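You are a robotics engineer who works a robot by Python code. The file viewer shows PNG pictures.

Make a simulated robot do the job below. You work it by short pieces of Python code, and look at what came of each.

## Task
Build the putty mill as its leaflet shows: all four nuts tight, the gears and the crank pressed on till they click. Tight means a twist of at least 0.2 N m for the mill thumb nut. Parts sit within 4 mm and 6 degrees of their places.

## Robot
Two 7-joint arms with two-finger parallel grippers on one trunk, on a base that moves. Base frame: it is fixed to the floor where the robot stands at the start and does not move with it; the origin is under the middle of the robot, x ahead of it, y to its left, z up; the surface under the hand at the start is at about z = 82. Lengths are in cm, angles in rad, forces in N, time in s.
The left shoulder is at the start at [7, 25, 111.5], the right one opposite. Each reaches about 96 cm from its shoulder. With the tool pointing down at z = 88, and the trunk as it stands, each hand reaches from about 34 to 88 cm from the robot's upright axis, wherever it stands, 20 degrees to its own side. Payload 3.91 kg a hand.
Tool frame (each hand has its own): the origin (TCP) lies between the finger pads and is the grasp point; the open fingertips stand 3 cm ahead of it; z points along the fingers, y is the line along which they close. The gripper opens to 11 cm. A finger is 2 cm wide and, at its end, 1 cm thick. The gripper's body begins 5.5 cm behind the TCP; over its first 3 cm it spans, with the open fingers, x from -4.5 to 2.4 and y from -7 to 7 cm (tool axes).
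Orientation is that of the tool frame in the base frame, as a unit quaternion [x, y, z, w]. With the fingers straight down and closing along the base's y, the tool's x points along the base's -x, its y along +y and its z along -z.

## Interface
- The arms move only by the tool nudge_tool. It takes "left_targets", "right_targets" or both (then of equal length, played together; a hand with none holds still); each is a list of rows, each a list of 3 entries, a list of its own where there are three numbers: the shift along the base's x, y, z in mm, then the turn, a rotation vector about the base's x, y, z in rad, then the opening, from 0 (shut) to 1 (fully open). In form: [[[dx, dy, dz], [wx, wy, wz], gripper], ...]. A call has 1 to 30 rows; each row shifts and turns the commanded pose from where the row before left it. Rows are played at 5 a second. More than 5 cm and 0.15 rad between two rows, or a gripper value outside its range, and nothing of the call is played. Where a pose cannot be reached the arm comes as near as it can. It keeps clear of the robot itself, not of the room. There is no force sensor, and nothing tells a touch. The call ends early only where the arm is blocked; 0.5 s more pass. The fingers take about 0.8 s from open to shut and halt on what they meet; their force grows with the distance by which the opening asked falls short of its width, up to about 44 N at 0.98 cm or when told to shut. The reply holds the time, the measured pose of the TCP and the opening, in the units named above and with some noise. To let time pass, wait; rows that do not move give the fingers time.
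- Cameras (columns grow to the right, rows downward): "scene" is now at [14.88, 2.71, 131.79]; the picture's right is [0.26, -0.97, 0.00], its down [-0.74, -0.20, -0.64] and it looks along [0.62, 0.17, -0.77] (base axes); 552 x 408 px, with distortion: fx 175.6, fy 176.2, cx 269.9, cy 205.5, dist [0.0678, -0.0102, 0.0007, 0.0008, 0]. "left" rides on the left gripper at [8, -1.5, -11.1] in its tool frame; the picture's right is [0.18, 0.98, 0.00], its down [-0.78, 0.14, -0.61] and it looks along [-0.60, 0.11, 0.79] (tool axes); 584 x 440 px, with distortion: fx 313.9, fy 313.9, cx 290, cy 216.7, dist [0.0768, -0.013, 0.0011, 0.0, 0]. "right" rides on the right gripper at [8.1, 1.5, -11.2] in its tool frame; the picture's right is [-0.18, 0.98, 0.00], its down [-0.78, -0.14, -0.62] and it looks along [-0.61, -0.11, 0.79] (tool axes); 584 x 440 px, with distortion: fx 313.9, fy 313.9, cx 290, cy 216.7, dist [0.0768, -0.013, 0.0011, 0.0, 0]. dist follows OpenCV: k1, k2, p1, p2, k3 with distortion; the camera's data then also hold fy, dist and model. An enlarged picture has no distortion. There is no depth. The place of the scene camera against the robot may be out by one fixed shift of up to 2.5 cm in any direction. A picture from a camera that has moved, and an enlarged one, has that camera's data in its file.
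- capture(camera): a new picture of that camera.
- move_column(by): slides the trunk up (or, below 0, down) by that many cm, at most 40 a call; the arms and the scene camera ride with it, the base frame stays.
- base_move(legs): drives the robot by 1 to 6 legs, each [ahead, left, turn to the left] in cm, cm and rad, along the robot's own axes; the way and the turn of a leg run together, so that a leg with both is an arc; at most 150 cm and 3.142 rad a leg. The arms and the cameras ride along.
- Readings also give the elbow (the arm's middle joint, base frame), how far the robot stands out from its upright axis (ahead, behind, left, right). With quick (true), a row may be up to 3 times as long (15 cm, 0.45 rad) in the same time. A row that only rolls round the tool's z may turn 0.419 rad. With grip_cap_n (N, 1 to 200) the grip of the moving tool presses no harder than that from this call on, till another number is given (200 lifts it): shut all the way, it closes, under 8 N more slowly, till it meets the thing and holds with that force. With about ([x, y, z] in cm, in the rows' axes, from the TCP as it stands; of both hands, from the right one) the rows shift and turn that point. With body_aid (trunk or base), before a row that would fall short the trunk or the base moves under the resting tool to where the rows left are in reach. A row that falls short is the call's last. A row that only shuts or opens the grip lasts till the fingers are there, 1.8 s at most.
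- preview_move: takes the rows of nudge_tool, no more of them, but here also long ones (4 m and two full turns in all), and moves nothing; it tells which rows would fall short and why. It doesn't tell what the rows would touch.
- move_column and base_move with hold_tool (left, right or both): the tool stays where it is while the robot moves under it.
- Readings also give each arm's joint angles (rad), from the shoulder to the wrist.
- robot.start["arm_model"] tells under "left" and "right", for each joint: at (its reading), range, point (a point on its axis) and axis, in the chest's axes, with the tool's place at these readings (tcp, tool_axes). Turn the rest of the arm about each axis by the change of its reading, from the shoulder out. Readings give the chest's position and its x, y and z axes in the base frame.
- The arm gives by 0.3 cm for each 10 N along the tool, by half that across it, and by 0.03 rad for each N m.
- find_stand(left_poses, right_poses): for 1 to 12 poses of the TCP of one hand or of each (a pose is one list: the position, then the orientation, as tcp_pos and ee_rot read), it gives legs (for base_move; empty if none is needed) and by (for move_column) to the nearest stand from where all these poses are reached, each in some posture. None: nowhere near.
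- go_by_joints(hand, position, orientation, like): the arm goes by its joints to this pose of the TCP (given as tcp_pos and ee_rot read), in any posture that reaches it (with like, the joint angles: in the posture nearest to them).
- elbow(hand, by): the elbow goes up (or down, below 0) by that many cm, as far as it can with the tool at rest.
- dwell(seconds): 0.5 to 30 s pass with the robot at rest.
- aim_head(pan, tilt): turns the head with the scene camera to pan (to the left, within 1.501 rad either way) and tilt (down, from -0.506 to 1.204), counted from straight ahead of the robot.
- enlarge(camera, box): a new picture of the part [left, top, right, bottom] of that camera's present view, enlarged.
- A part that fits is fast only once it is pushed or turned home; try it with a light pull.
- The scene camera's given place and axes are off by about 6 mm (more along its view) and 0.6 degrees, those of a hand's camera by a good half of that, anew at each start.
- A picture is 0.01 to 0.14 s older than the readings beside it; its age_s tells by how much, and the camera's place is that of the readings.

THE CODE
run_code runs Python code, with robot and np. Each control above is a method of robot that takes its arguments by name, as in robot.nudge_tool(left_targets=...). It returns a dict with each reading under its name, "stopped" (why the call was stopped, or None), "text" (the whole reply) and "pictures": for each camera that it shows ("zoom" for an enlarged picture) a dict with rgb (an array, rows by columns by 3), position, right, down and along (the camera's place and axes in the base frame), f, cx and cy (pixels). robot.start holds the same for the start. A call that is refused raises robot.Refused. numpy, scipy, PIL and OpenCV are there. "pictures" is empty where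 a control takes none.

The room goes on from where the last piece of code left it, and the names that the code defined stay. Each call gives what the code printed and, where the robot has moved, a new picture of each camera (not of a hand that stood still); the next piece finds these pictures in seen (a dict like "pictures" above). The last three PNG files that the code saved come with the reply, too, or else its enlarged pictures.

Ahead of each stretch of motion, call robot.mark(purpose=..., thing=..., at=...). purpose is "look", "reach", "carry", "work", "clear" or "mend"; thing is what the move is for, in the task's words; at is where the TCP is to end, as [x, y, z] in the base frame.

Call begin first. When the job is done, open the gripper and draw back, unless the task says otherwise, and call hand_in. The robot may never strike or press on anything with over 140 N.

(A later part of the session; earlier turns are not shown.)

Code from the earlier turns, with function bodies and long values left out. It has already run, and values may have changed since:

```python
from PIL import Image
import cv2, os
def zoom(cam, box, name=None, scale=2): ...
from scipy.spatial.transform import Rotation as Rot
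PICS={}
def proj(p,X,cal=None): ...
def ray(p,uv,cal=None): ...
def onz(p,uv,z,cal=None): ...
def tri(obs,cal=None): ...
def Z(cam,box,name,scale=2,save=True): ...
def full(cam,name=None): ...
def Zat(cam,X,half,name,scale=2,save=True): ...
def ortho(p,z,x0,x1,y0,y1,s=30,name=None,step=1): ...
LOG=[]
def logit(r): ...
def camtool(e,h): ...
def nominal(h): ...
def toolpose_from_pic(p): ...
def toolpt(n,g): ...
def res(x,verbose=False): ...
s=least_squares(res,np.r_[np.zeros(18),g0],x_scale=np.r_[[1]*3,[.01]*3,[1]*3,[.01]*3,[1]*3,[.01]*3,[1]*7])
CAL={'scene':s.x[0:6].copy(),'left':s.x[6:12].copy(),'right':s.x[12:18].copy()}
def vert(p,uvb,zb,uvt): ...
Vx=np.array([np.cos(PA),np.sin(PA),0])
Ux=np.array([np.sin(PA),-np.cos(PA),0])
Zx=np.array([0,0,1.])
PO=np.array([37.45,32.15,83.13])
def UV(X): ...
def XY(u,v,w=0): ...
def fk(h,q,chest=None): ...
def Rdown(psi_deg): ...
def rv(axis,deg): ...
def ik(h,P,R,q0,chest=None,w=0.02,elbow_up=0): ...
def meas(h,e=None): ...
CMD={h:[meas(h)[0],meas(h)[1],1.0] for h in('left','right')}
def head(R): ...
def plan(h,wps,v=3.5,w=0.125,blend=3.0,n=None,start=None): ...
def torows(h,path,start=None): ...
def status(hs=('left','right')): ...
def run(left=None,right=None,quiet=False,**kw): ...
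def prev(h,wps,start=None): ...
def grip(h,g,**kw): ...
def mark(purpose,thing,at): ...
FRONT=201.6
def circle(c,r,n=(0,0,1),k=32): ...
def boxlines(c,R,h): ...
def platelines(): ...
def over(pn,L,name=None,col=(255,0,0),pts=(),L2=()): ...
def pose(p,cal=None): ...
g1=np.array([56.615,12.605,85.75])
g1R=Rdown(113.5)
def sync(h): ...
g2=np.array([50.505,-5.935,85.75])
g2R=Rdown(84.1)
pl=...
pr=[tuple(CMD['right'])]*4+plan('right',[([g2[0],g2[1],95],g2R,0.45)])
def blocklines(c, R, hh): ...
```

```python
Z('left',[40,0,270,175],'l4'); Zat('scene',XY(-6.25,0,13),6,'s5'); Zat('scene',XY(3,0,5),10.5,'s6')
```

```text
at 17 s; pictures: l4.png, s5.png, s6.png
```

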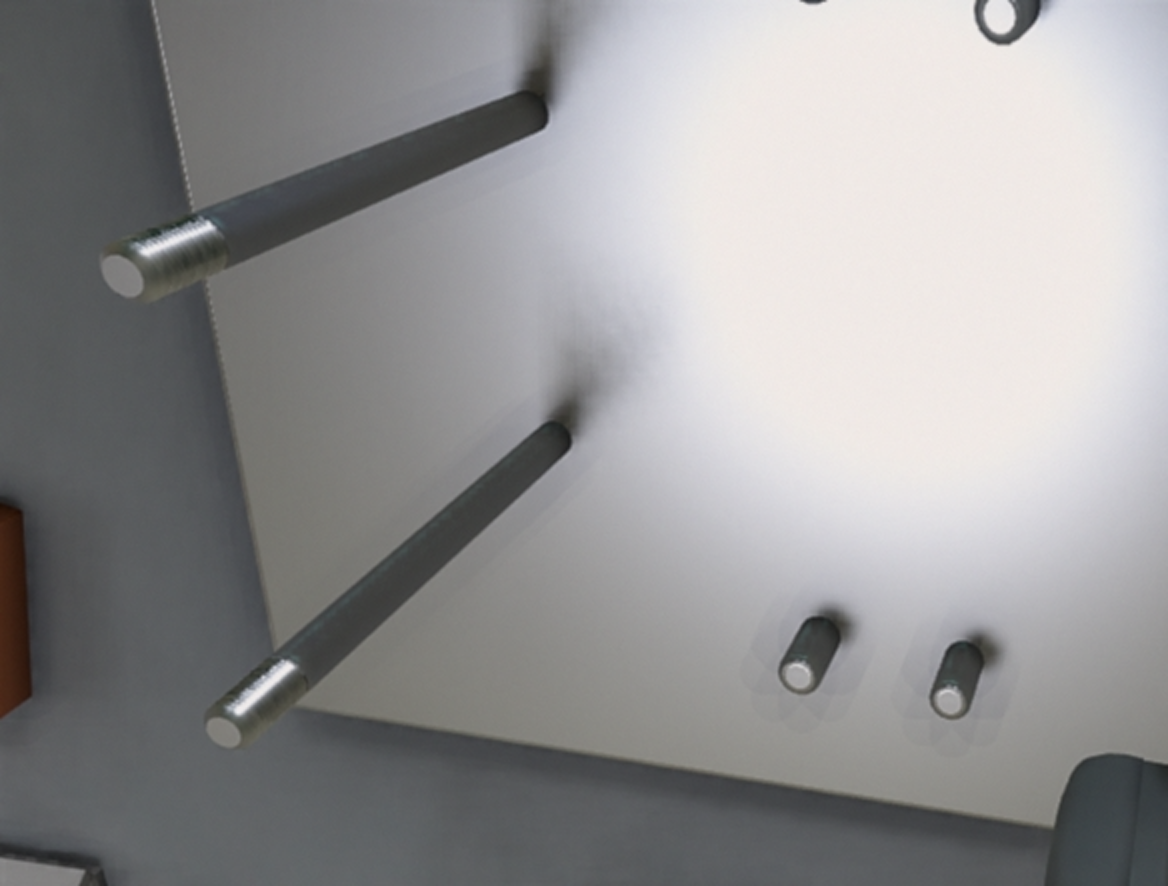

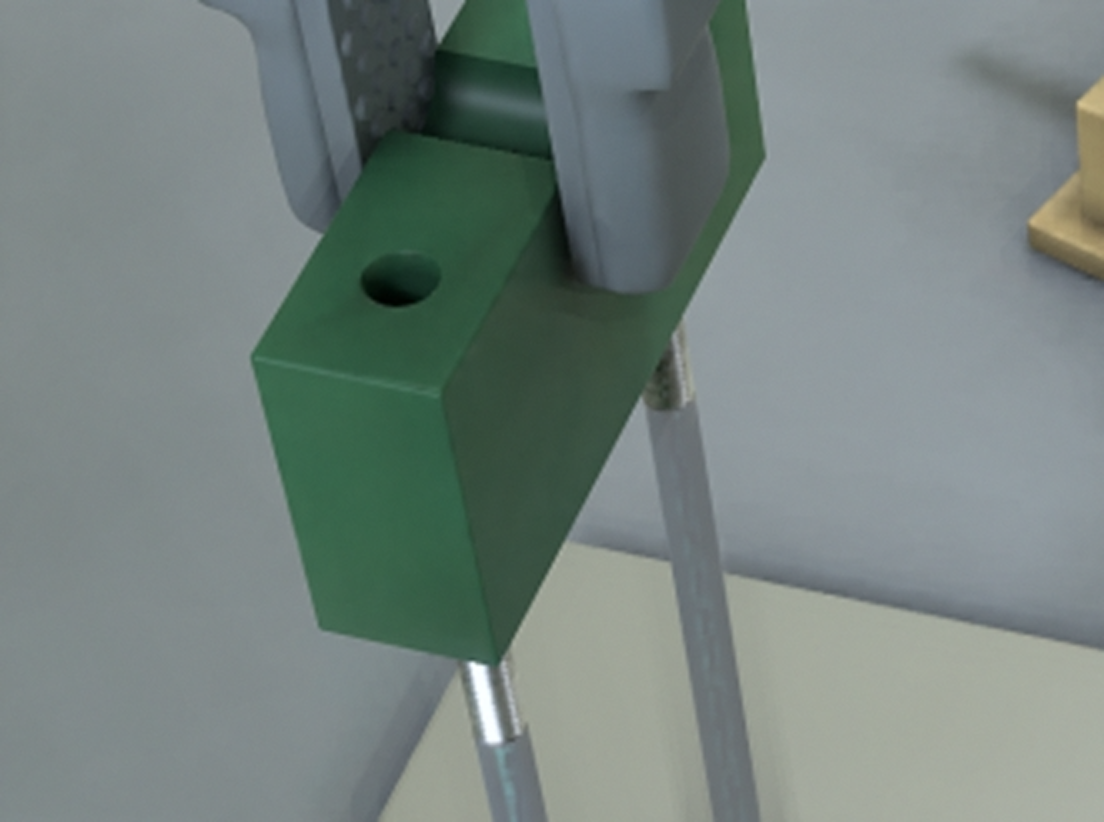

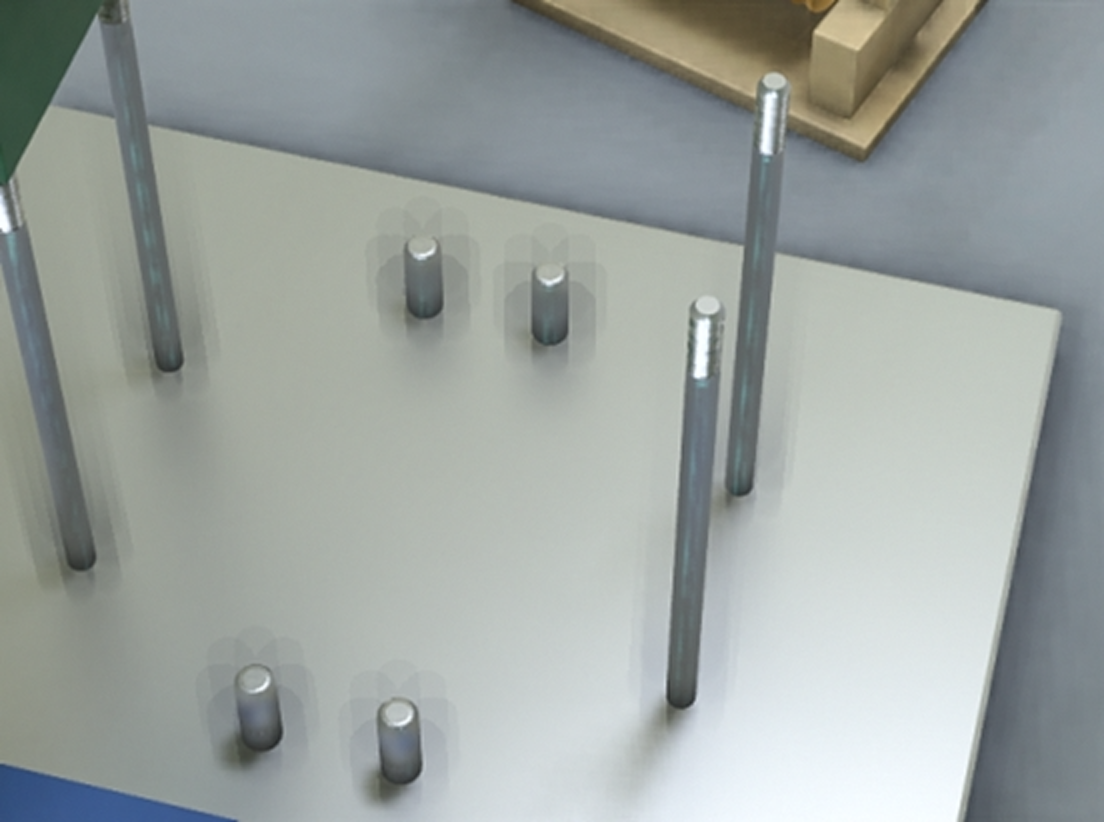

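```python
PD=dict(ra=6.25,rb=2.6,rh=12.2,pa=1.4,pb=5.55,ph=2.0,ca=12.,cb=9.)
def ppt(n,D=None):
    D=D or PD; k,fb,lr=n[0],n[1],n[2]; su=1 if lr=='R' else -1; sv=1 if fb=='B' else -1
    if k=='t': return XY(su*D['ra'],sv*D['rb'],D['rh'])
    if k=='b': return XY(su*D['ra'],sv*D['rb'],0)
    if k=='p': return XY(su*D['pa'],sv*D['pb'],D['ph'])
    if k=='c': return XY(su*D['ca'],sv*D['cb'],0)
def withadj(p,a): q=dict(p); q['adj']=np.array(a); return q
PG=[{'s_pl':{'cFL':(93,766),'cFR':(982,664),'cBR':(969,177),'cBL':(245,240),'tFL':(174,291),'tBL':(224,131),'tFR':(691,246),'tBR':(707,91),'bFL':(353,529),'bBL':(387,381),'bFR':(782,486),'bBR':(790,343),'pFL':(487,571),'pFR':(592,559),'pBL':(540,257),'pBR':(630,249)}},
{'s2_pl':{'tFR':(771,336),'tBR':(821,173),'tFL':(248,229),'tBL':(329,78),'pFL':(440,610),'pFR':(545,634),'pBL':(563,295),'pBR':(657,313),'cBL':(275,189),'cBR':(1031,342),'cFL':(19,673)}},
{'s6':{'tFR':(707,305),'tBR':(773,81),'pFL':(255,678),'pFR':(398,712),'pBL':(423,246),'pBR':(550,272),'bFL':(81,557),'bBL':(170,360),'bFR':(681,695),'bBR':(739,484),'cBR':(1061,312)},'s5':{},'s4':{}},
{'l4':{'tFR':(122,275),'tBR':(224,732),'bFR':(529,110),'bBR':(556,437),'pFL':(1000,14),'pBL':(949,701),'pBR':(798,675)},'l3':{'bFL':(537,192),'pFL':(358,30)}}]
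BO={'l3':[((2.6,0,0),(558,466)),((-2.6,0,0),(494,748)),((4,1,0),(650,384)),((4,-1,0),(506,358)),((4,-1,3.8),(509,274)),((4,1,3.8),(625,297)),((-4,1,0),(536,813))],
's5':[((2.6,0,0),(401,279)),((4,1,0),(252,357)),((4,-1,0),(442,394)),((4,1,3.8),(320,629)),((4,-1,3.8),(498,664)),((-4,-1,3.8),(766,155))]}
keys=list(PD)
P0,R0=meas('left'); c0=P0+R0[:,2]*2.05
def res(x,verbose=False):
    D=dict(zip(keys,x[:8])); out=[]; c=c0+x[8:11]; R=Rot.from_rotvec(x[11:14]).as_matrix()@R0
    for i,g in enumerate(PG):
        a=x[14+6*i:20+6*i]; out+=list(a[:3]/0.3)+list(a[3:]/0.006)
        for pn,d in g.items():
            p=withadj(PICS[pn],a)
            for n,uv in d.items():
                e=proj(p,ppt(n,D))-uv; out+=list(e/1.0)
                if verbose and abs(e).max()>1.3: print(pn,n,e.round(1))
            for l,uv in BO.get(pn,[]):
                e=proj(p,c+R@np.array(l))-uv; out+=list(e/1.5)
                if verbose: print(pn,l,e.round(1))
    out.append((D['rb']-2.6)/0.01)
    return np.array(out)
s=least_squares(res,np.r_[[PD[k] for k in keys],np.zeros(6+24)]); res(s.x,True)
print(dict(zip(keys,s.x[:8].round(3))),s.cost); print(s.x[14:].reshape(-1,6))
c=c0+s.x[8:11]; R=Rot.from_rotvec(s.x[11:14]).as_matrix()@R0
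print('block',UV(c),head(R),R[:,2],[UV(c+R@np.array([k,0,3.8])) for k in(2.6,-2.6)])
print(np.sqrt(np.diag(np.linalg.inv(s.jac.T@s.jac)))[:14])
```

```text
s_pl cFL [-3.3 -2.4]
s_pl cFR [-1.9 -1.2]
s_pl cBR [-1.2 -1.8]
s_pl bFL [2.8 2.2]
s_pl bBL [1.3 1.5]
s_pl bFR [1.6 0.9]
s6 cBR [-0.4 -1.9]
s5 (2.6, 0, 0) [1.6 1.4]
s5 (4, 1, 0) [-2.6  1.4]
s5 (4, -1, 0) [0.6 1.6]
s5 (4, 1, 3.8) [-2.2 -3.8]
s5 (4, -1, 3.8) [ 1.8 -2. ]
s5 (-4, -1, 3.8) [1.5 0.3]
l3 pFL [-1.2  2.2]
l3 (2.6, 0, 0) [-0.8  2.1]
l3 (-2.6, 0, 0) [ 1.7 -1.9]
l3 (4, 1, 0) [1.7 0.6]
l3 (4, -1, 0) [-1.7 -0.2]
l3 (4, -1, 3.8) [-3.3 -0.8]
l3 (4, 1, 3.8) [ 2.3 -0.5]
l3 (-4, 1, 0) [ 1.3 -1.3]
{'ra': np.float64(6.209), 'rb': np.float64(2.603), 'rh': np.float64(12.08), 'pa': np.float64(1.401), 'pb': np.float64(5.491), 'ph': np.float64(1.984), 'ca': np.float64(11.938), 'cb': np.float64(8.93)} 63.47346465128823
[[ 0.123   0.2443  0.0427 -0.0015  0.0029 -0.0026]
 [ 0.0116 -0.0622 -0.1554  0.002   0.0024 -0.0003]
 [-0.0158 -0.0586 -0.2312  0.0019  0.001   0.0007]
 [ 0.0161  0.1599 -0.2634 -0.0001  0.0002  0.0042]]
block [-6.33  0.18 16.89] 201.6402291027176 [-0.0076 -0.0121 -0.9999] [array([-6.29, -2.46, 13.12]), array([-6.3 ,  2.74, 13.06])]
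[0.0124 0.0058 0.032  0.0062 0.0115 0.0168 0.0251 0.0206 0.0267 0.0217 0.0575 0.0029 0.0025 0.0021]
at 17 s; pictures: none, as the robot has not moved
```

```python
PD.update(ra=6.2,rb=2.6,rh=12.08,pa=1.4,pb=5.5,ph=1.98,ca=11.93,cb=8.93)
ADJ={'scene':s.x[14+12:20+12].copy(),'left':s.x[14+18:20+18].copy(),'right':np.zeros(6)}
def platelines():
    L=[np.array([ppt(n) for n in('cFL','cFR','cBR','cBL','cFL')])]
    for n in('FL','FR','BL','BR'): L+=[circle(ppt('b'+n),.3),circle(ppt('t'+n),.2),circle(ppt('p'+n),.27)]
    return L
def rodlines():
    return [circle(XY(u,v,w),.3) for u in(-6.2,6.2) for v in(-2.6,2.6) for w in(10.5,)]
HELD={}
def hold(h,c,R,pn):
    Rc,tc=pose(PICS[pn]); HELD[h]=(Rc.T@(c-tc),Rc.T@R)
def heldpose(h,pn):
    Rc,tc=pose(PICS[pn]); a,B=HELD[h]; return tc+Rc@a,Rc@B
for pn in('l3','l4'): PICS[pn]['adj']=ADJ['left']
hold('left',c,R,'l3')
def correct(h,c,R,c2,R2,frac=1.0):
    """command pose that takes the held part from (c,R) to (c2,R2)"""
    P,Rt,g=CMD[h]; dR=Rot.from_rotvec(frac*Rot.from_matrix(R2@R.T).as_rotvec()).as_matrix()
    return c2+dR@(P-c),dR@Rt
def A(p): p['adj']=ADJ[p['cam']].copy(); return p
Pn,Rn=correct('left',c,R,XY(-6.2,0,12.08+0.35+3.8),Rdown(FRONT),0.6); print(Pn-CMD['left'][0])
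run(left=plan('left',[(Pn,Rn,None)],n=2))
A(Z('left',[40,0,340,226],'l5',save=False)); A(Zat('scene',XY(-6.25,0,13),6,'s7',save=False))
c,R=heldpose('left','l5'); print([UV(c+R@np.array([k,0,3.8])) for k in(2.6,-2.6)],R[:,2])
over('l5',platelines()+blocklines(c,R,3.8)); over('s7',platelines()+rodlines()+blocklines(c,R,3.8))
print(camtool(LOG[-2],'left'),camtool(LOG[-1],'left'))
```

```text
[-0.13   -0.201  -0.6615]
note None ["left joints allow a turn about the tool's z of: [4.189, -1.745]"]
left t 17.5 P [ 34.94  37.9  101.47] UV [-6.27 -0.22 18.34] head 201.6 err [-0.08  0.14  0.1 ] [-0.002 -0.003 -0.   ] w 1.97 q [1.639, 0.934, -1.384, 2.159, 1.728, -1.745, 1.241] elb [9.25, 63.92, 113.78]
[array([-6.22, -2.6 , 12.27]), array([-6.22,  2.6 , 12.25])] [-0.0014 -0.0085 -1.    ]
(array([  8.0688,  -1.5385, -11.13  ]), array([-0.5508, -0.4601,  1.3375])) (array([  8.0395,  -1.6189, -11.0236]), array([-0.549 , -0.4591,  1.3356]))
at 18 s; pictures: scene, left, l5.png, s7.png
```

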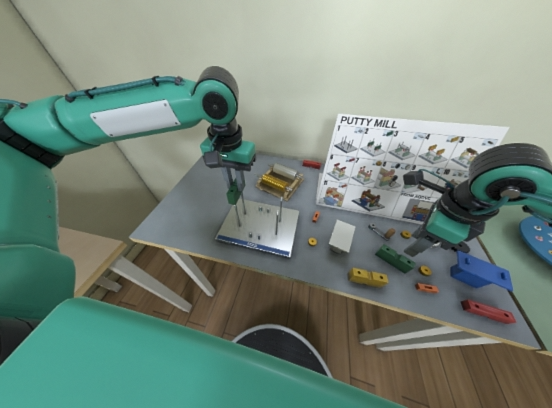

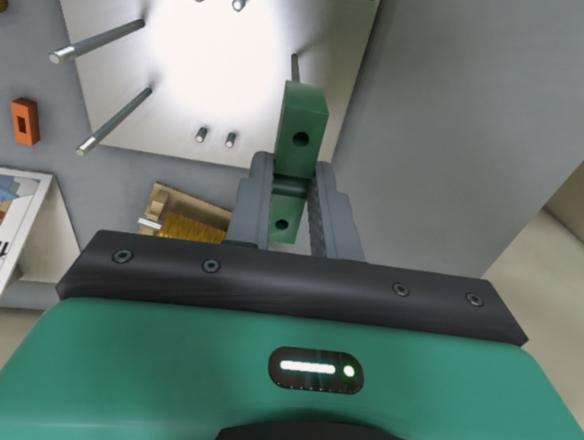

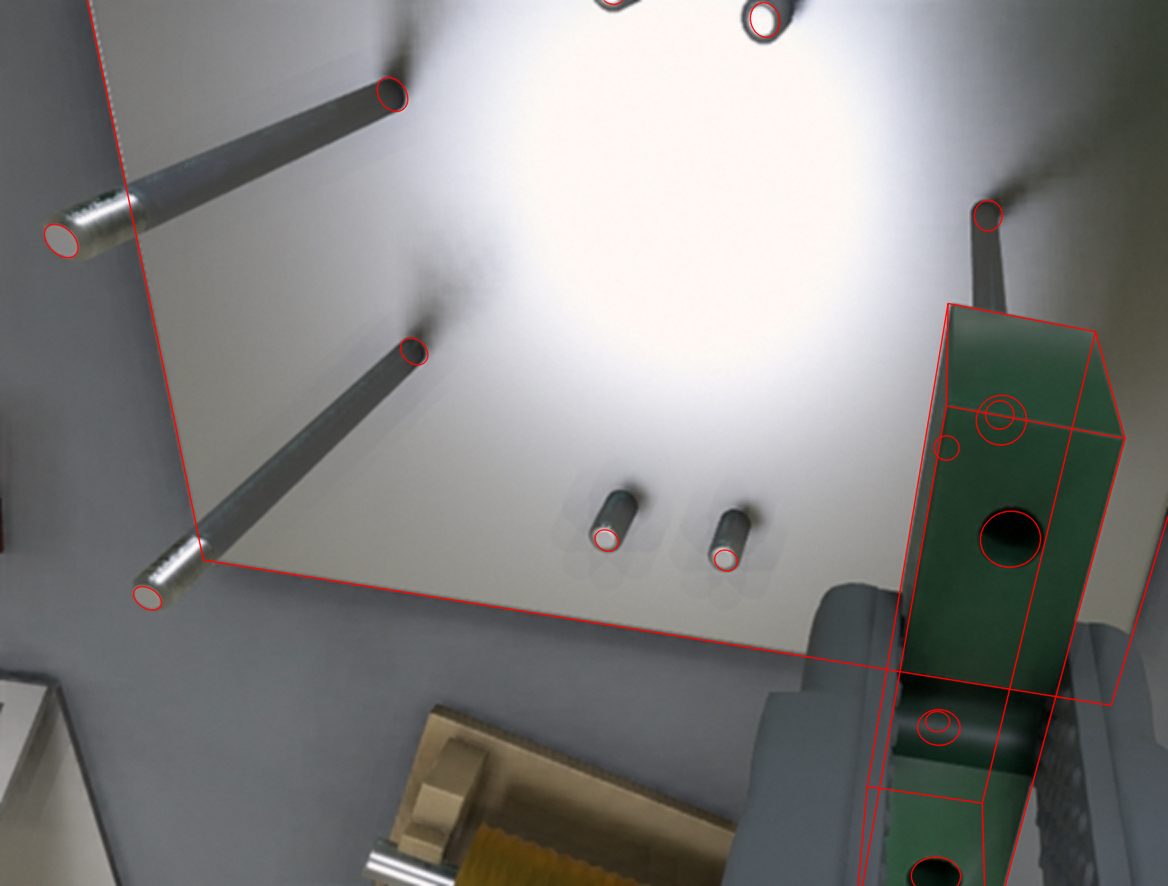

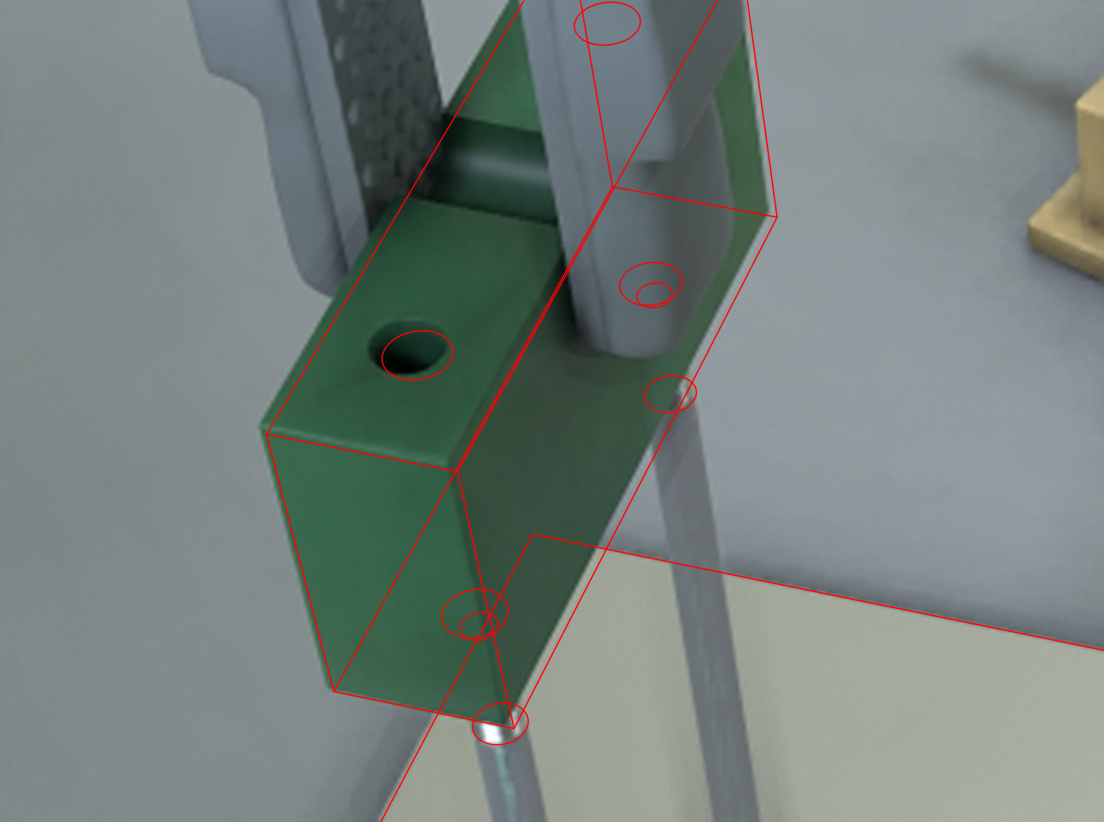

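```python
def patchshift(a,b,uv,r=14,sr=10):
    u,v=int(round(uv[0])),int(round(uv[1]))
    ga=cv2.cvtColor(a['rgb'],cv2.COLOR_RGB2GRAY).astype(np.float32); gb=cv2.cvtColor(b['rgb'],cv2.COLOR_RGB2GRAY).astype(np.float32)
    T=ga[v-r:v+r+1,u-r:u+r+1]; S=gb[v-r-sr:v+r+sr+1,u-r-sr:u+r+sr+1]
    M=cv2.matchTemplate(S,T,cv2.TM_CCOEFF_NORMED); _,mx,_,(x,y)=cv2.minMaxLoc(M); dx=dy=0
    if 0<x<2*sr and 0<y<2*sr:
        dx=.5*(M[y,x-1]-M[y,x+1])/(M[y,x-1]-2*M[y,x]+M[y,x+1]); dy=.5*(M[y-1,x]-M[y+1,x])/(M[y-1,x]-2*M[y,x]+M[y+1,x])
    return np.array([x-sr+dx,y-sr+dy]).round(2),round(mx,2)
def step(h,d,v=1.5,g=None,n=None,quiet=False,**kw):
    return run(**{h:plan(h,[(CMD[h][0]+np.array(d,float),None,g)],v=v,n=n)},quiet=quiet,**kw)
a=full('left')
step('left',0.06*Ux-1.2*Zx,n=3)
b=full('left'); sh=patchshift(a,b,(300,139)),patchshift(a,b,(282,224),10); print(sh)
Zat('scene',XY(-6.25,0,12),6,'s8')
```

```text
note None ["left joints allow a turn about the tool's z of: [4.189, -1.745]"]
left t 18.4 P [ 34.94  37.81 100.22] UV [-6.19 -0.25 17.09] head 201.6 err [-0.1   0.11  0.05] [-0.004 -0.001 -0.   ] w 1.97 q [1.616, 0.934, -1.396, 2.164, 1.702, -1.73, 1.241] elb [9.3, 63.9, 113.12]
((array([-0.01,  0.01], dtype=float32), 1.0), (array([ 0.02, -0.  ], dtype=float32), 1.0))
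at 18 s; pictures: scene, left, s8.png
```

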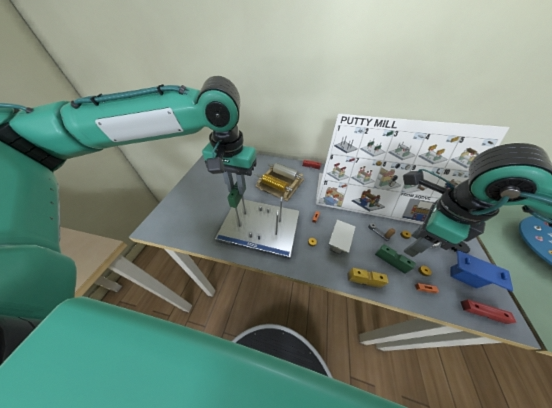

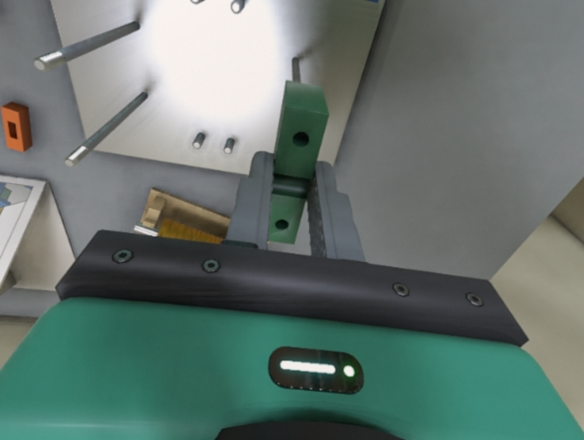

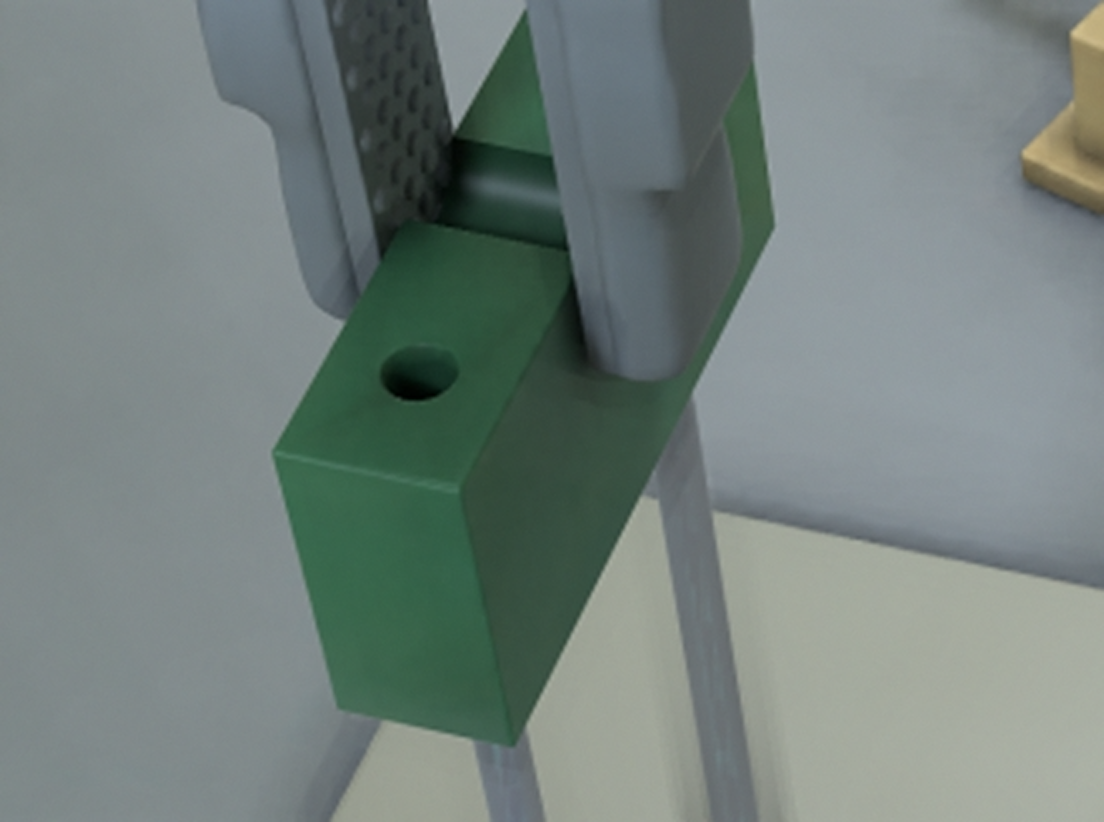

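```python
step('left',-9.85*Zx,v=1.6)
b=full('left'); print(patchshift(a,b,(290,110),10),patchshift(a,b,(282,200),8))
Zat('scene',XY(-6.25,0,8),10,'s9')
```

```text
note None ["left joints allow a turn about the tool's z of: [4.189, -1.745]"]
left t 20.6 P [35.   37.61 90.39] UV [-5.98 -0.27  7.26] head 201.7 err [-0.04 -0.09  0.07] [-0.001 -0.005  0.002] w 1.97 q [1.457, 0.948, -1.506, 2.189, 1.487, -1.583, 1.239] elb [8.51, 64.31, 108.96]
(array([ 1, 10]), 0.88) (array([-0.06,  0.06], dtype=float32), 0.98)
at 21 s; pictures: scene, left, s9.png
```

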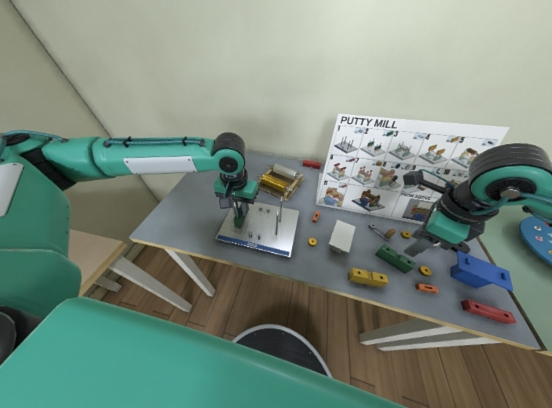

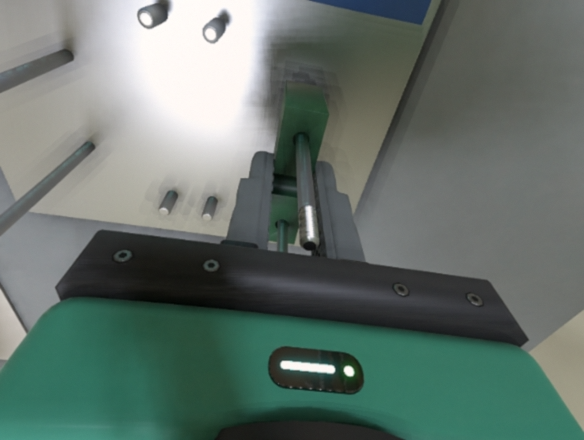

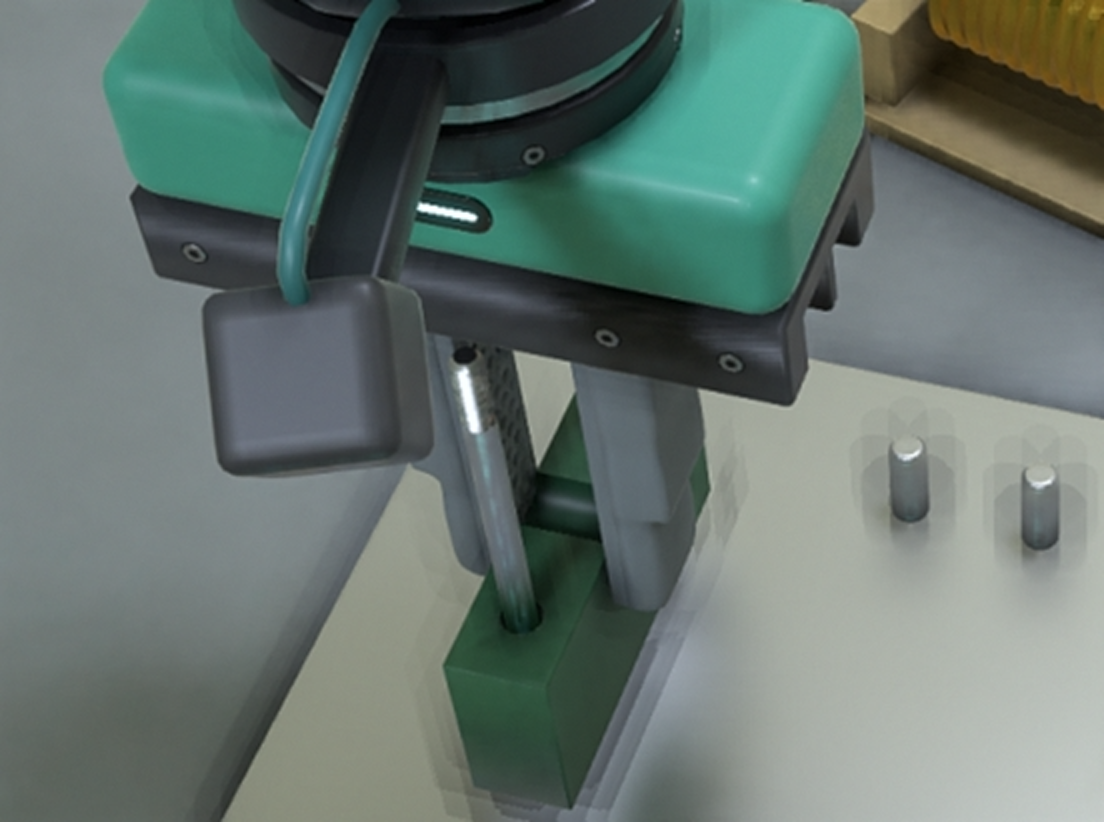

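```python
mark('clear','green block',CMD['left'][0]+[0,0,10])
grip('left',0.33,quiet=True)
Rlook=rv(Vx,-25)@Rdown(111.6); print(Rlook[:,2])
Plook=XY(0,26,22)
wps=[(CMD['left'][0]+[0,0,12],None,0.36),(Plook,Rlook,0.75)]
print(prev('left',wps))
mark('reach','smooth roller',[62.9,38.5,88])
run(left=plan('left',wps,blend=2))
Z('left',[100,0,500,300],'l6'); A(Zat('scene',XY(-2,0,5),12,'s10',save=False)); over('s10',platelines()+blocklines(XY(-6.2,0,3.8),Rdown(FRONT),3.8))
```

```text
note None ["left joints allow a turn about the tool's z of: [4.189, -1.745]"]
[ 0.1556 -0.3929 -0.9063]
every row is in reach
note None ["left joints allow a turn about the tool's z of: [2.094, -4.014]"]
left t 25.5 P [ 61.51  41.65 105.08] UV [ 0.02 25.87 21.95] head 111.6 err [-0.11 -0.07 -0.05] [-0.003 -0.    -0.001] w 8.29 q [1.553, 0.524, -1.216, 1.185, 1.768, -1.611, -0.878] elb [23.34, 56.26, 111.41]
at 26 s; pictures: scene, left, l6.png, s10.png
```

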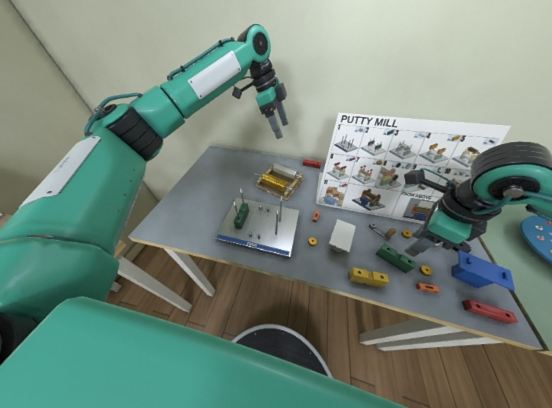

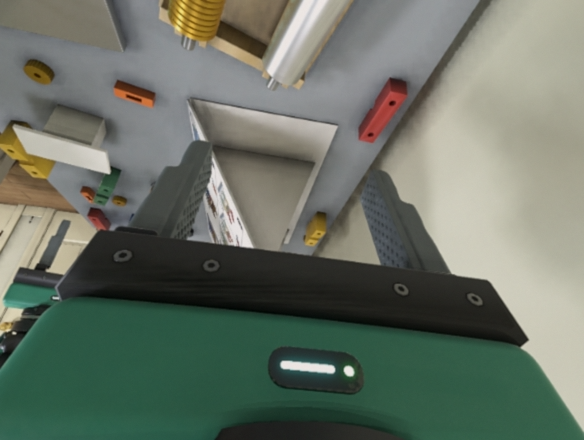

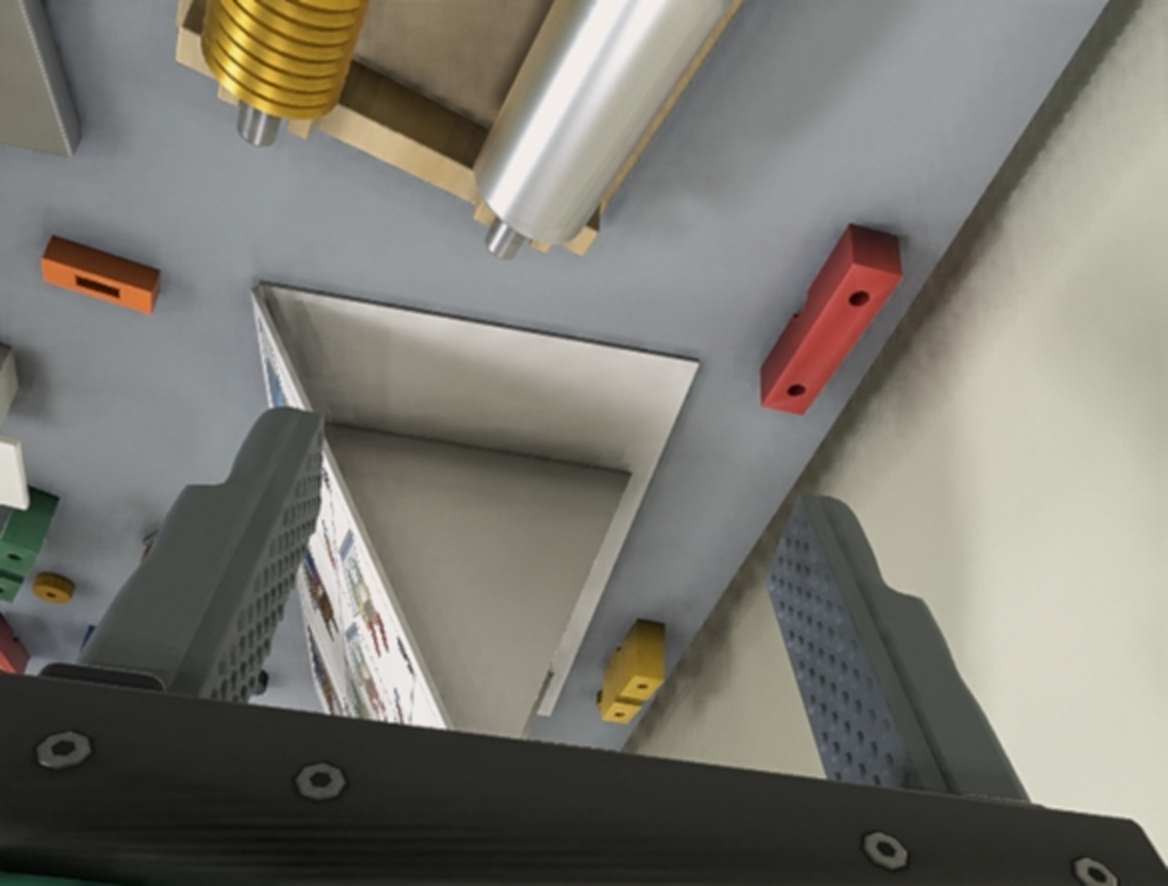

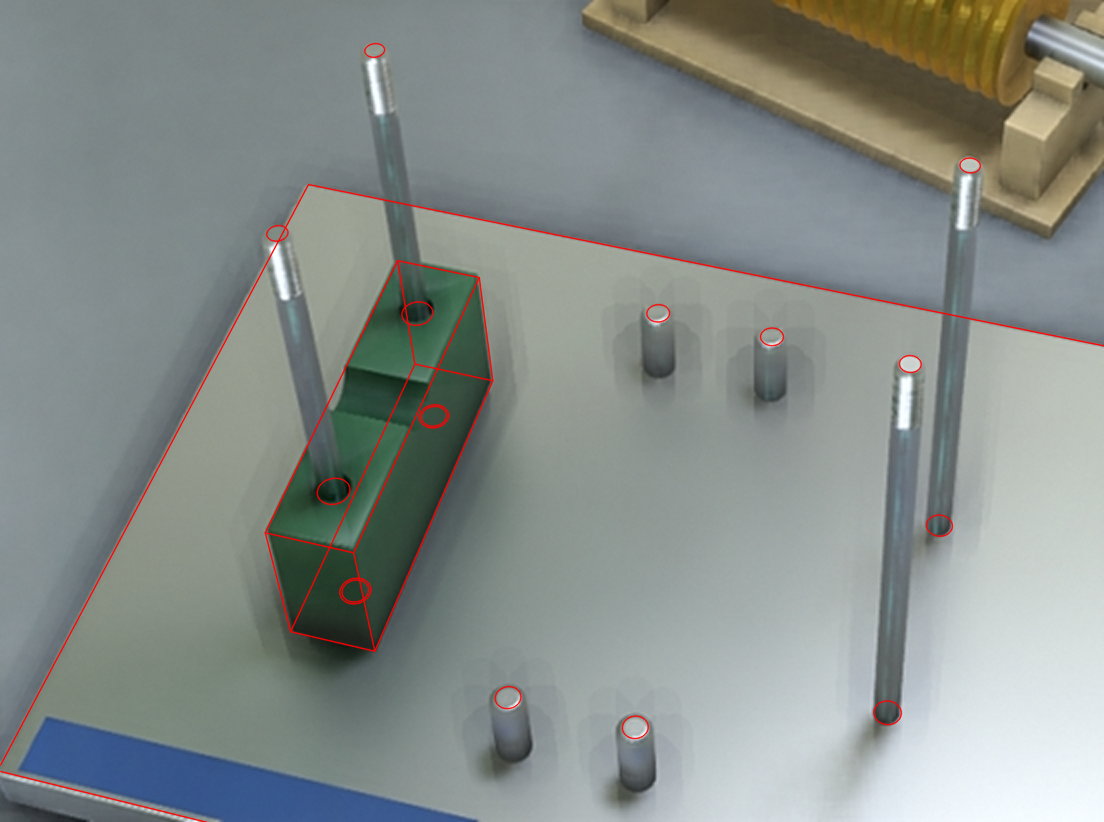

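```python
Z('left',[260,190,360,265],'l7')
ZT=82.05
print([UV(onz('l6',uv,ZT+4.2)) for uv in [(641,686),(620,714)]],[UV(onz('l6',uv,ZT)) for uv in [(638,620),(664,624)]])
print('red',[UV(onz('l6',uv,ZT+2.1)) for uv in [(858,298),(796,390)]])
print('foot',[UV(onz('l6',uv,ZT+.3)) for uv in [(699,361),(550,715),(262,284),(631,472),(330,424)]])
print('edge',[UV(onz('l6',uv,ZT)) for uv in [(1110,0),(620,750)]])
def onu(p,uv,u):
    t,d=ray(PICS[p],uv); return t+d*((PO+u*Ux-t)@Ux)/(d@Ux)
print('leaf edge',[UV(onu('l6',uv,17.55)) for uv in [(258,290),(335,455),(452,728)]])
print('gusset',[UV(onu('l6',uv,25.5)) for uv in [(631,472),(524,735)]])
```

```text
[array([42.99, 37.04,  3.12]), array([48.14, 36.77,  3.12])] [array([41.72, 36.37, -1.08]), array([41.75, 38.17, -1.08])]
red [array([10.96, 37.41,  1.02]), array([16.16, 37.08,  1.02])]
foot [array([17.31, 33.2 , -0.78]), array([59.5 , 33.19, -0.78]), array([17.34, 14.48, -0.78]), array([25.75, 32.14, -0.78]), array([25.84, 16.84, -0.78])]
edge [array([ 0.77, 40.53, -1.08]), array([66.22, 40.63, -1.08])]
leaf edge [array([17.55, 14.33, -0.61]), array([17.55, 18.9 ,  7.04]), array([17.55, 24.74, 17.48])]
gusset [array([25.5 , 32.09, -0.59]), array([25.5 , 27.96, 14.33])]
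at 26 s; pictures: l7.png
```

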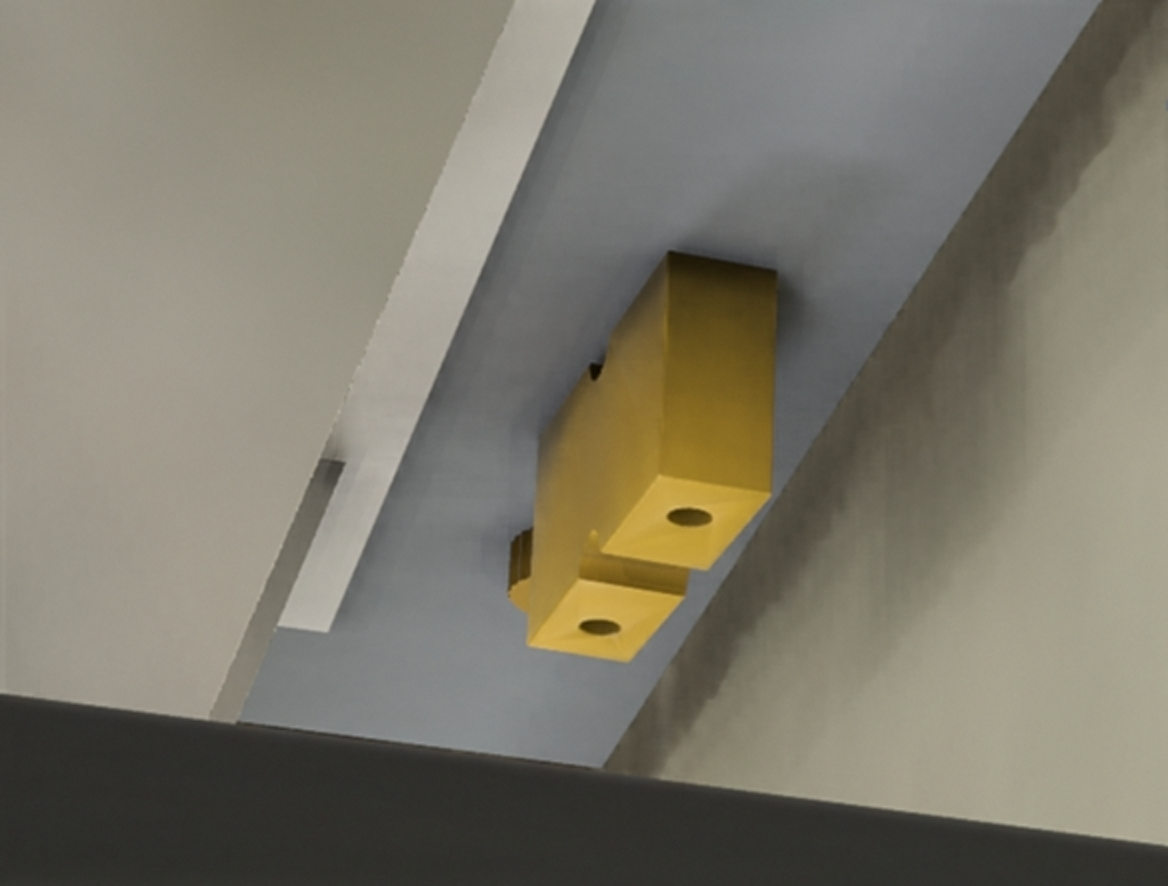

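```python
print('nut edge',UV(onz('l7',(510,592),ZT+1.1)),UV(onz('l7',(511,545),ZT)),'gusset2',UV(onz('l7',(344,462),ZT+.3)),UV(onz('l7',(322,459),ZT+.3)))
print('yellow',[UV(onz('l7',uv,ZT+4.2)) for uv in [(690,517),(599,626),(660,475),(771,493),(630,661),(528,645)]],[UV(onz('l7',uv,ZT)) for uv in [(668,251),(778,271)]])
pl_=full('left','lw'); ps_=Z('scene',[200,40,360,160],'sw',save=False)
def wallmap(p,v,u0=-8,u1=16,w0=2,w1=22,s=12):
    uu,ww=np.meshgrid(np.arange(u0,u1,1/s),np.arange(w1,w0,-1/s))
    X=PO+np.outer(uu.ravel(),Ux)+v*Vx+np.outer(ww.ravel(),Zx); uv=proj(p,X).astype(np.float32)
    g=cv2.cvtColor(p['rgb'],cv2.COLOR_RGB2GRAY).astype(np.float32)
    return cv2.remap(g,uv[:,0].reshape(uu.shape),uv[:,1].reshape(uu.shape),cv2.INTER_LINEAR)
def bp(g): return cv2.GaussianBlur(g,(0,0),4)-cv2.GaussianBlur(g,(0,0),20)
a=wallmap(pl_,41.7); b=wallmap(ps_,41.7)
def nm(g): return np.clip(128+g*25,0,255).astype(np.uint8)
Image.fromarray(np.vstack([np.hstack([a,b]).astype(np.uint8),np.hstack([nm(bp(a)),nm(bp(b))])])).resize((1152,960)).save('wall.png')
```

```text
nut edge [54.4  36.18  0.02] [54.57 36.17 -1.08] gusset2 [51.09 32.2  -0.78] [51.09 31.77 -0.78]
yellow [array([43.02, 37.19,  3.12]), array([48.23, 36.78,  3.12]), array([41.54, 36.31,  3.12]), array([41.64, 38.24,  3.12]), array([49.68, 37.69,  3.12]), array([49.56, 35.73,  3.12])] [array([41.48, 36.27, -1.08]), array([41.62, 38.25, -1.08])]
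at 26 s; pictures: wall.png
```

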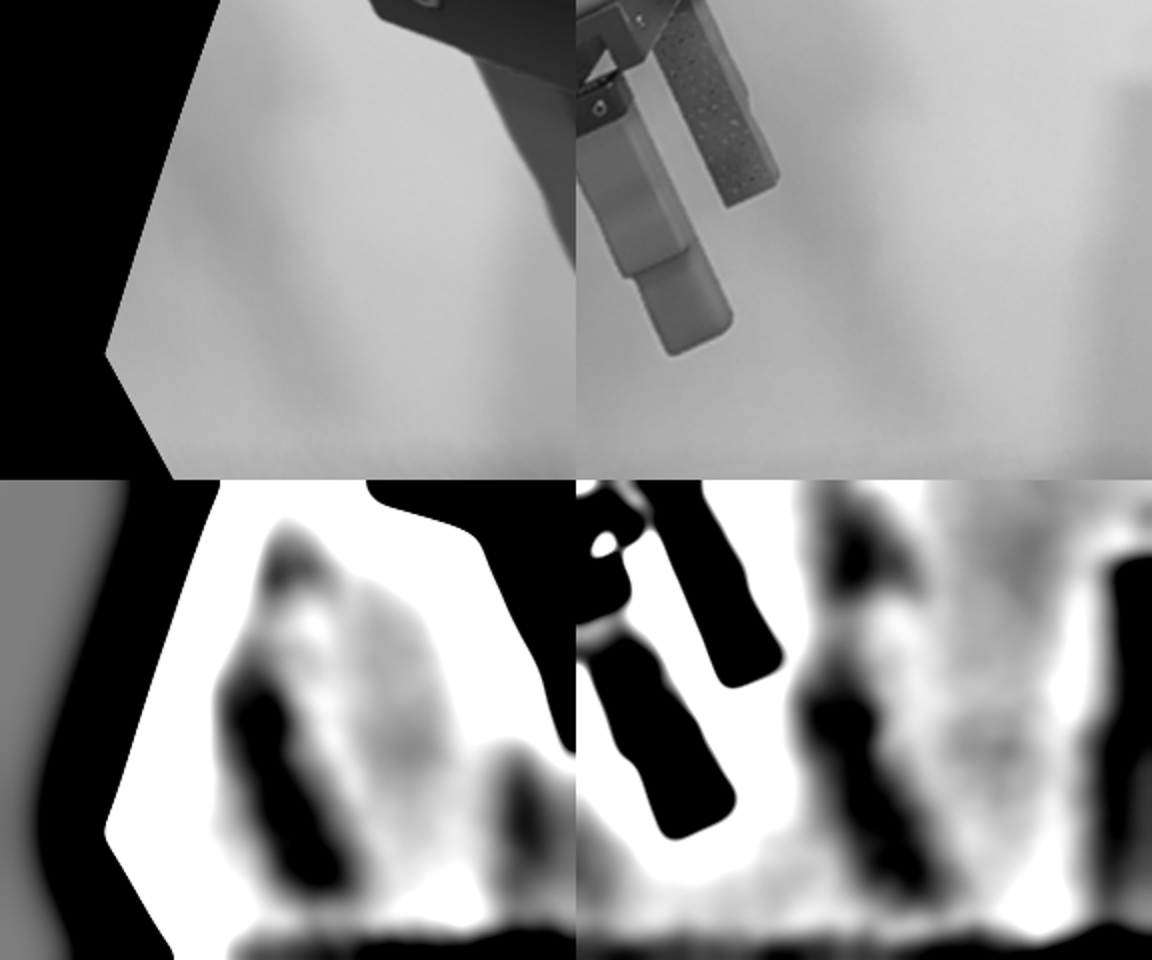

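```python
for v in np.arange(41,43.6,0.3):
    a=wallmap(pl_,v,2,15.5,2,12); b=wallmap(ps_,v,2,15.5,2,12)
    a=np.diff(cv2.GaussianBlur(a,(0,0),5),axis=1)[10:-10,10:-10]; b=np.diff(cv2.GaussianBlur(b,(0,0),5),axis=1)[10:-10,10:-10]
    print(round(v,1),np.corrcoef(a.ravel(),b.ravel())[0,1].round(3),end='; ')
h1,h2=onz('r1',(566,192),85.85),onz('r1',(594,346),85.85); g2=(h1+h2)/2; ps=np.degrees(np.arctan2(*(h1-h2)[1::-1])); print(g2,ps,np.linalg.norm(h1-h2))
mark('reach','green block',[g2[0],g2[1],87.8])
run(right=plan('right',[([g2[0]+0.08,g2[1],87.7],Rdown(ps),0.36)],v=2.5))
grip('right',0.0)
Z('right',[140,30,420,260],'r2')
```

```text
41.0 0.569; 41.3 0.753; 41.6 0.891; 41.9 0.97; 42.2 0.983; 42.5 0.946; 42.8 0.881; 43.1 0.799; 43.4 0.706; [50.5059 -5.6893 85.85  ] 84.05661604353934 5.247570986795155
note None ["right joints allow a turn about the tool's z of: [2.793, -3.142]"]
right t 27.2 P [50.35 -5.63 87.66] UV [39.88 -1.91  4.53] head 84.1 err [-0.24  0.06 -0.04] [-0.003  0.003  0.   ] w 3.95 q [1.515, 1.011, -1.649, 2.227, -1.672, 1.491, 0.133] elb [49.18, -42.57, 109.96]
note None ["right joints allow a turn about the tool's z of: [2.793, -3.142]"]
right t 27.8 P [50.39 -5.66 87.69] UV [39.92 -1.89  4.56] head 84.1 err [-0.2   0.03 -0.01] [-0.003  0.003  0.   ] w 1.97 q [1.517, 1.012, -1.648, 2.227, -1.67, 1.491, 0.131] elb [49.02, -42.69, 110.13]
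at 28 s; pictures: scene, right, r2.png
```

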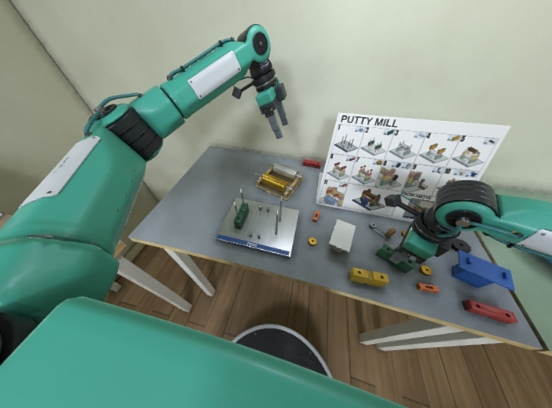

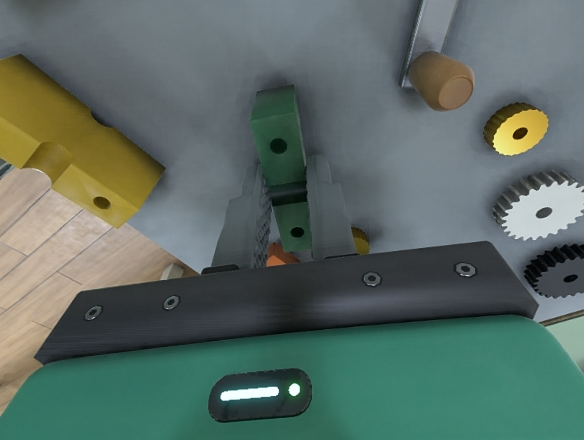

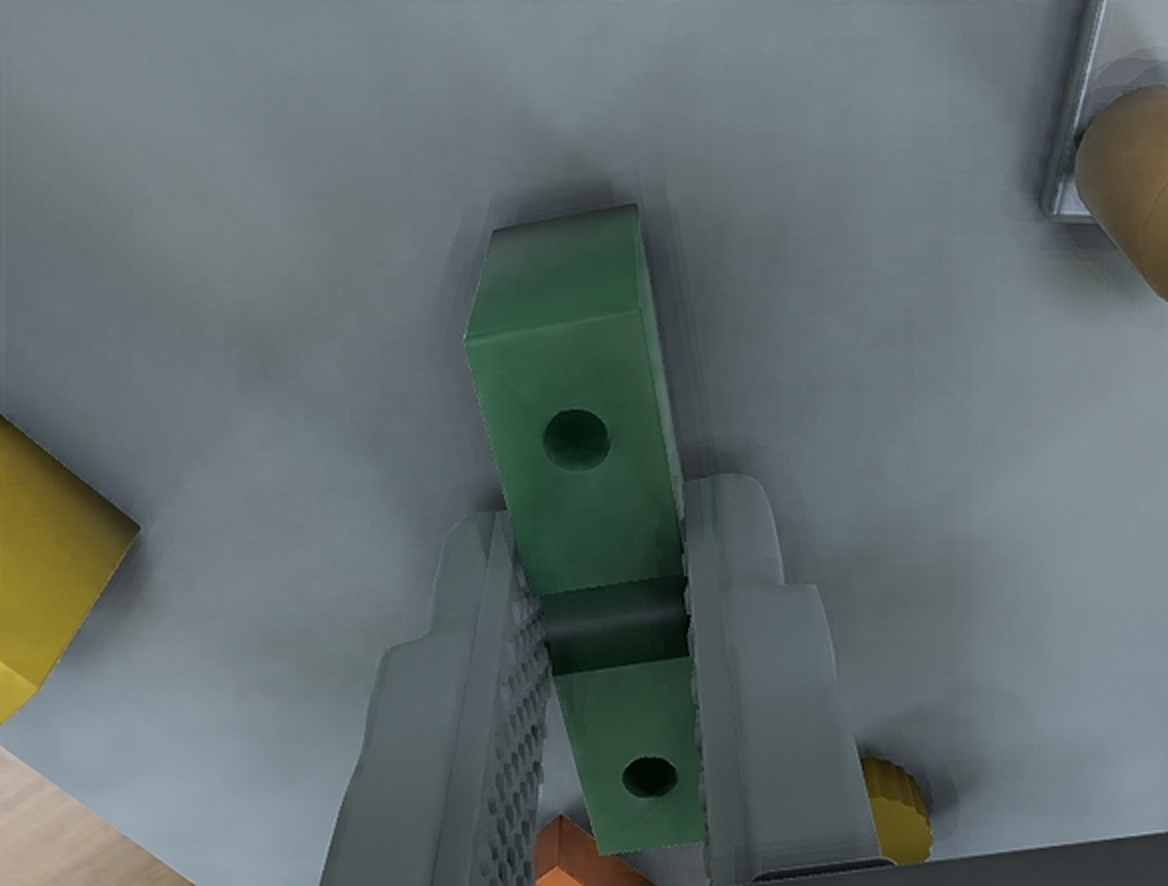

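```python
mark('carry','green block',XY(6.2,0,7.2))
P=CMD['right'][0]
pr=plan('right',[([P[0],P[1],97],None,None),(XY(24,-1,20.3),Rdown(140),None),(XY(9,-0.2,20.3),Rdown(197),None),(XY(6.2,-0.2,18.7),Rdown(FRONT),None)])
pl=plan('left',[([63.15,38.5,96],Rdown(93),0.62)])
run(left=pl,right=pr)
A(Z('right',[200,0,520,245],'r3',save=False)); over('r3',platelines())
A(Zat('scene',XY(4,0,10),10,'s11',save=False)); over('s11',platelines())
Z('left',[110,0,470,270],'l8')
```

```text
note None ["left joints allow a turn about the tool's z of: [1.745, -4.014]", "right joints allow a turn about the tool's z of: [5.236, -1.396]"]
left t 33.2 P [63.06 38.56 95.91] UV [ 3.47 26.17 12.78] head 93.1 err [-0.09  0.06 -0.09] [-0.002  0.004  0.001] w 6.88 q [1.566, 0.36, -1.456, 1.157, 1.518, -1.672, -1.103] elb [28.24, 51.47, 111.66]
right t 33.2 P [ 39.36  26.47 101.77] UV [ 5.98 -0.32 18.64] head 201.3 err [-0.19  0.16 -0.06] [ 0.001 -0.006 -0.005] w 1.97 q [1.679, 0.096, -1.438, 1.735, -1.449, 1.695, -1.482] elb [53.38, -7.67, 116.19]
at 33 s; pictures: scene, right, left, r3.png, s11.png, l8.png
```

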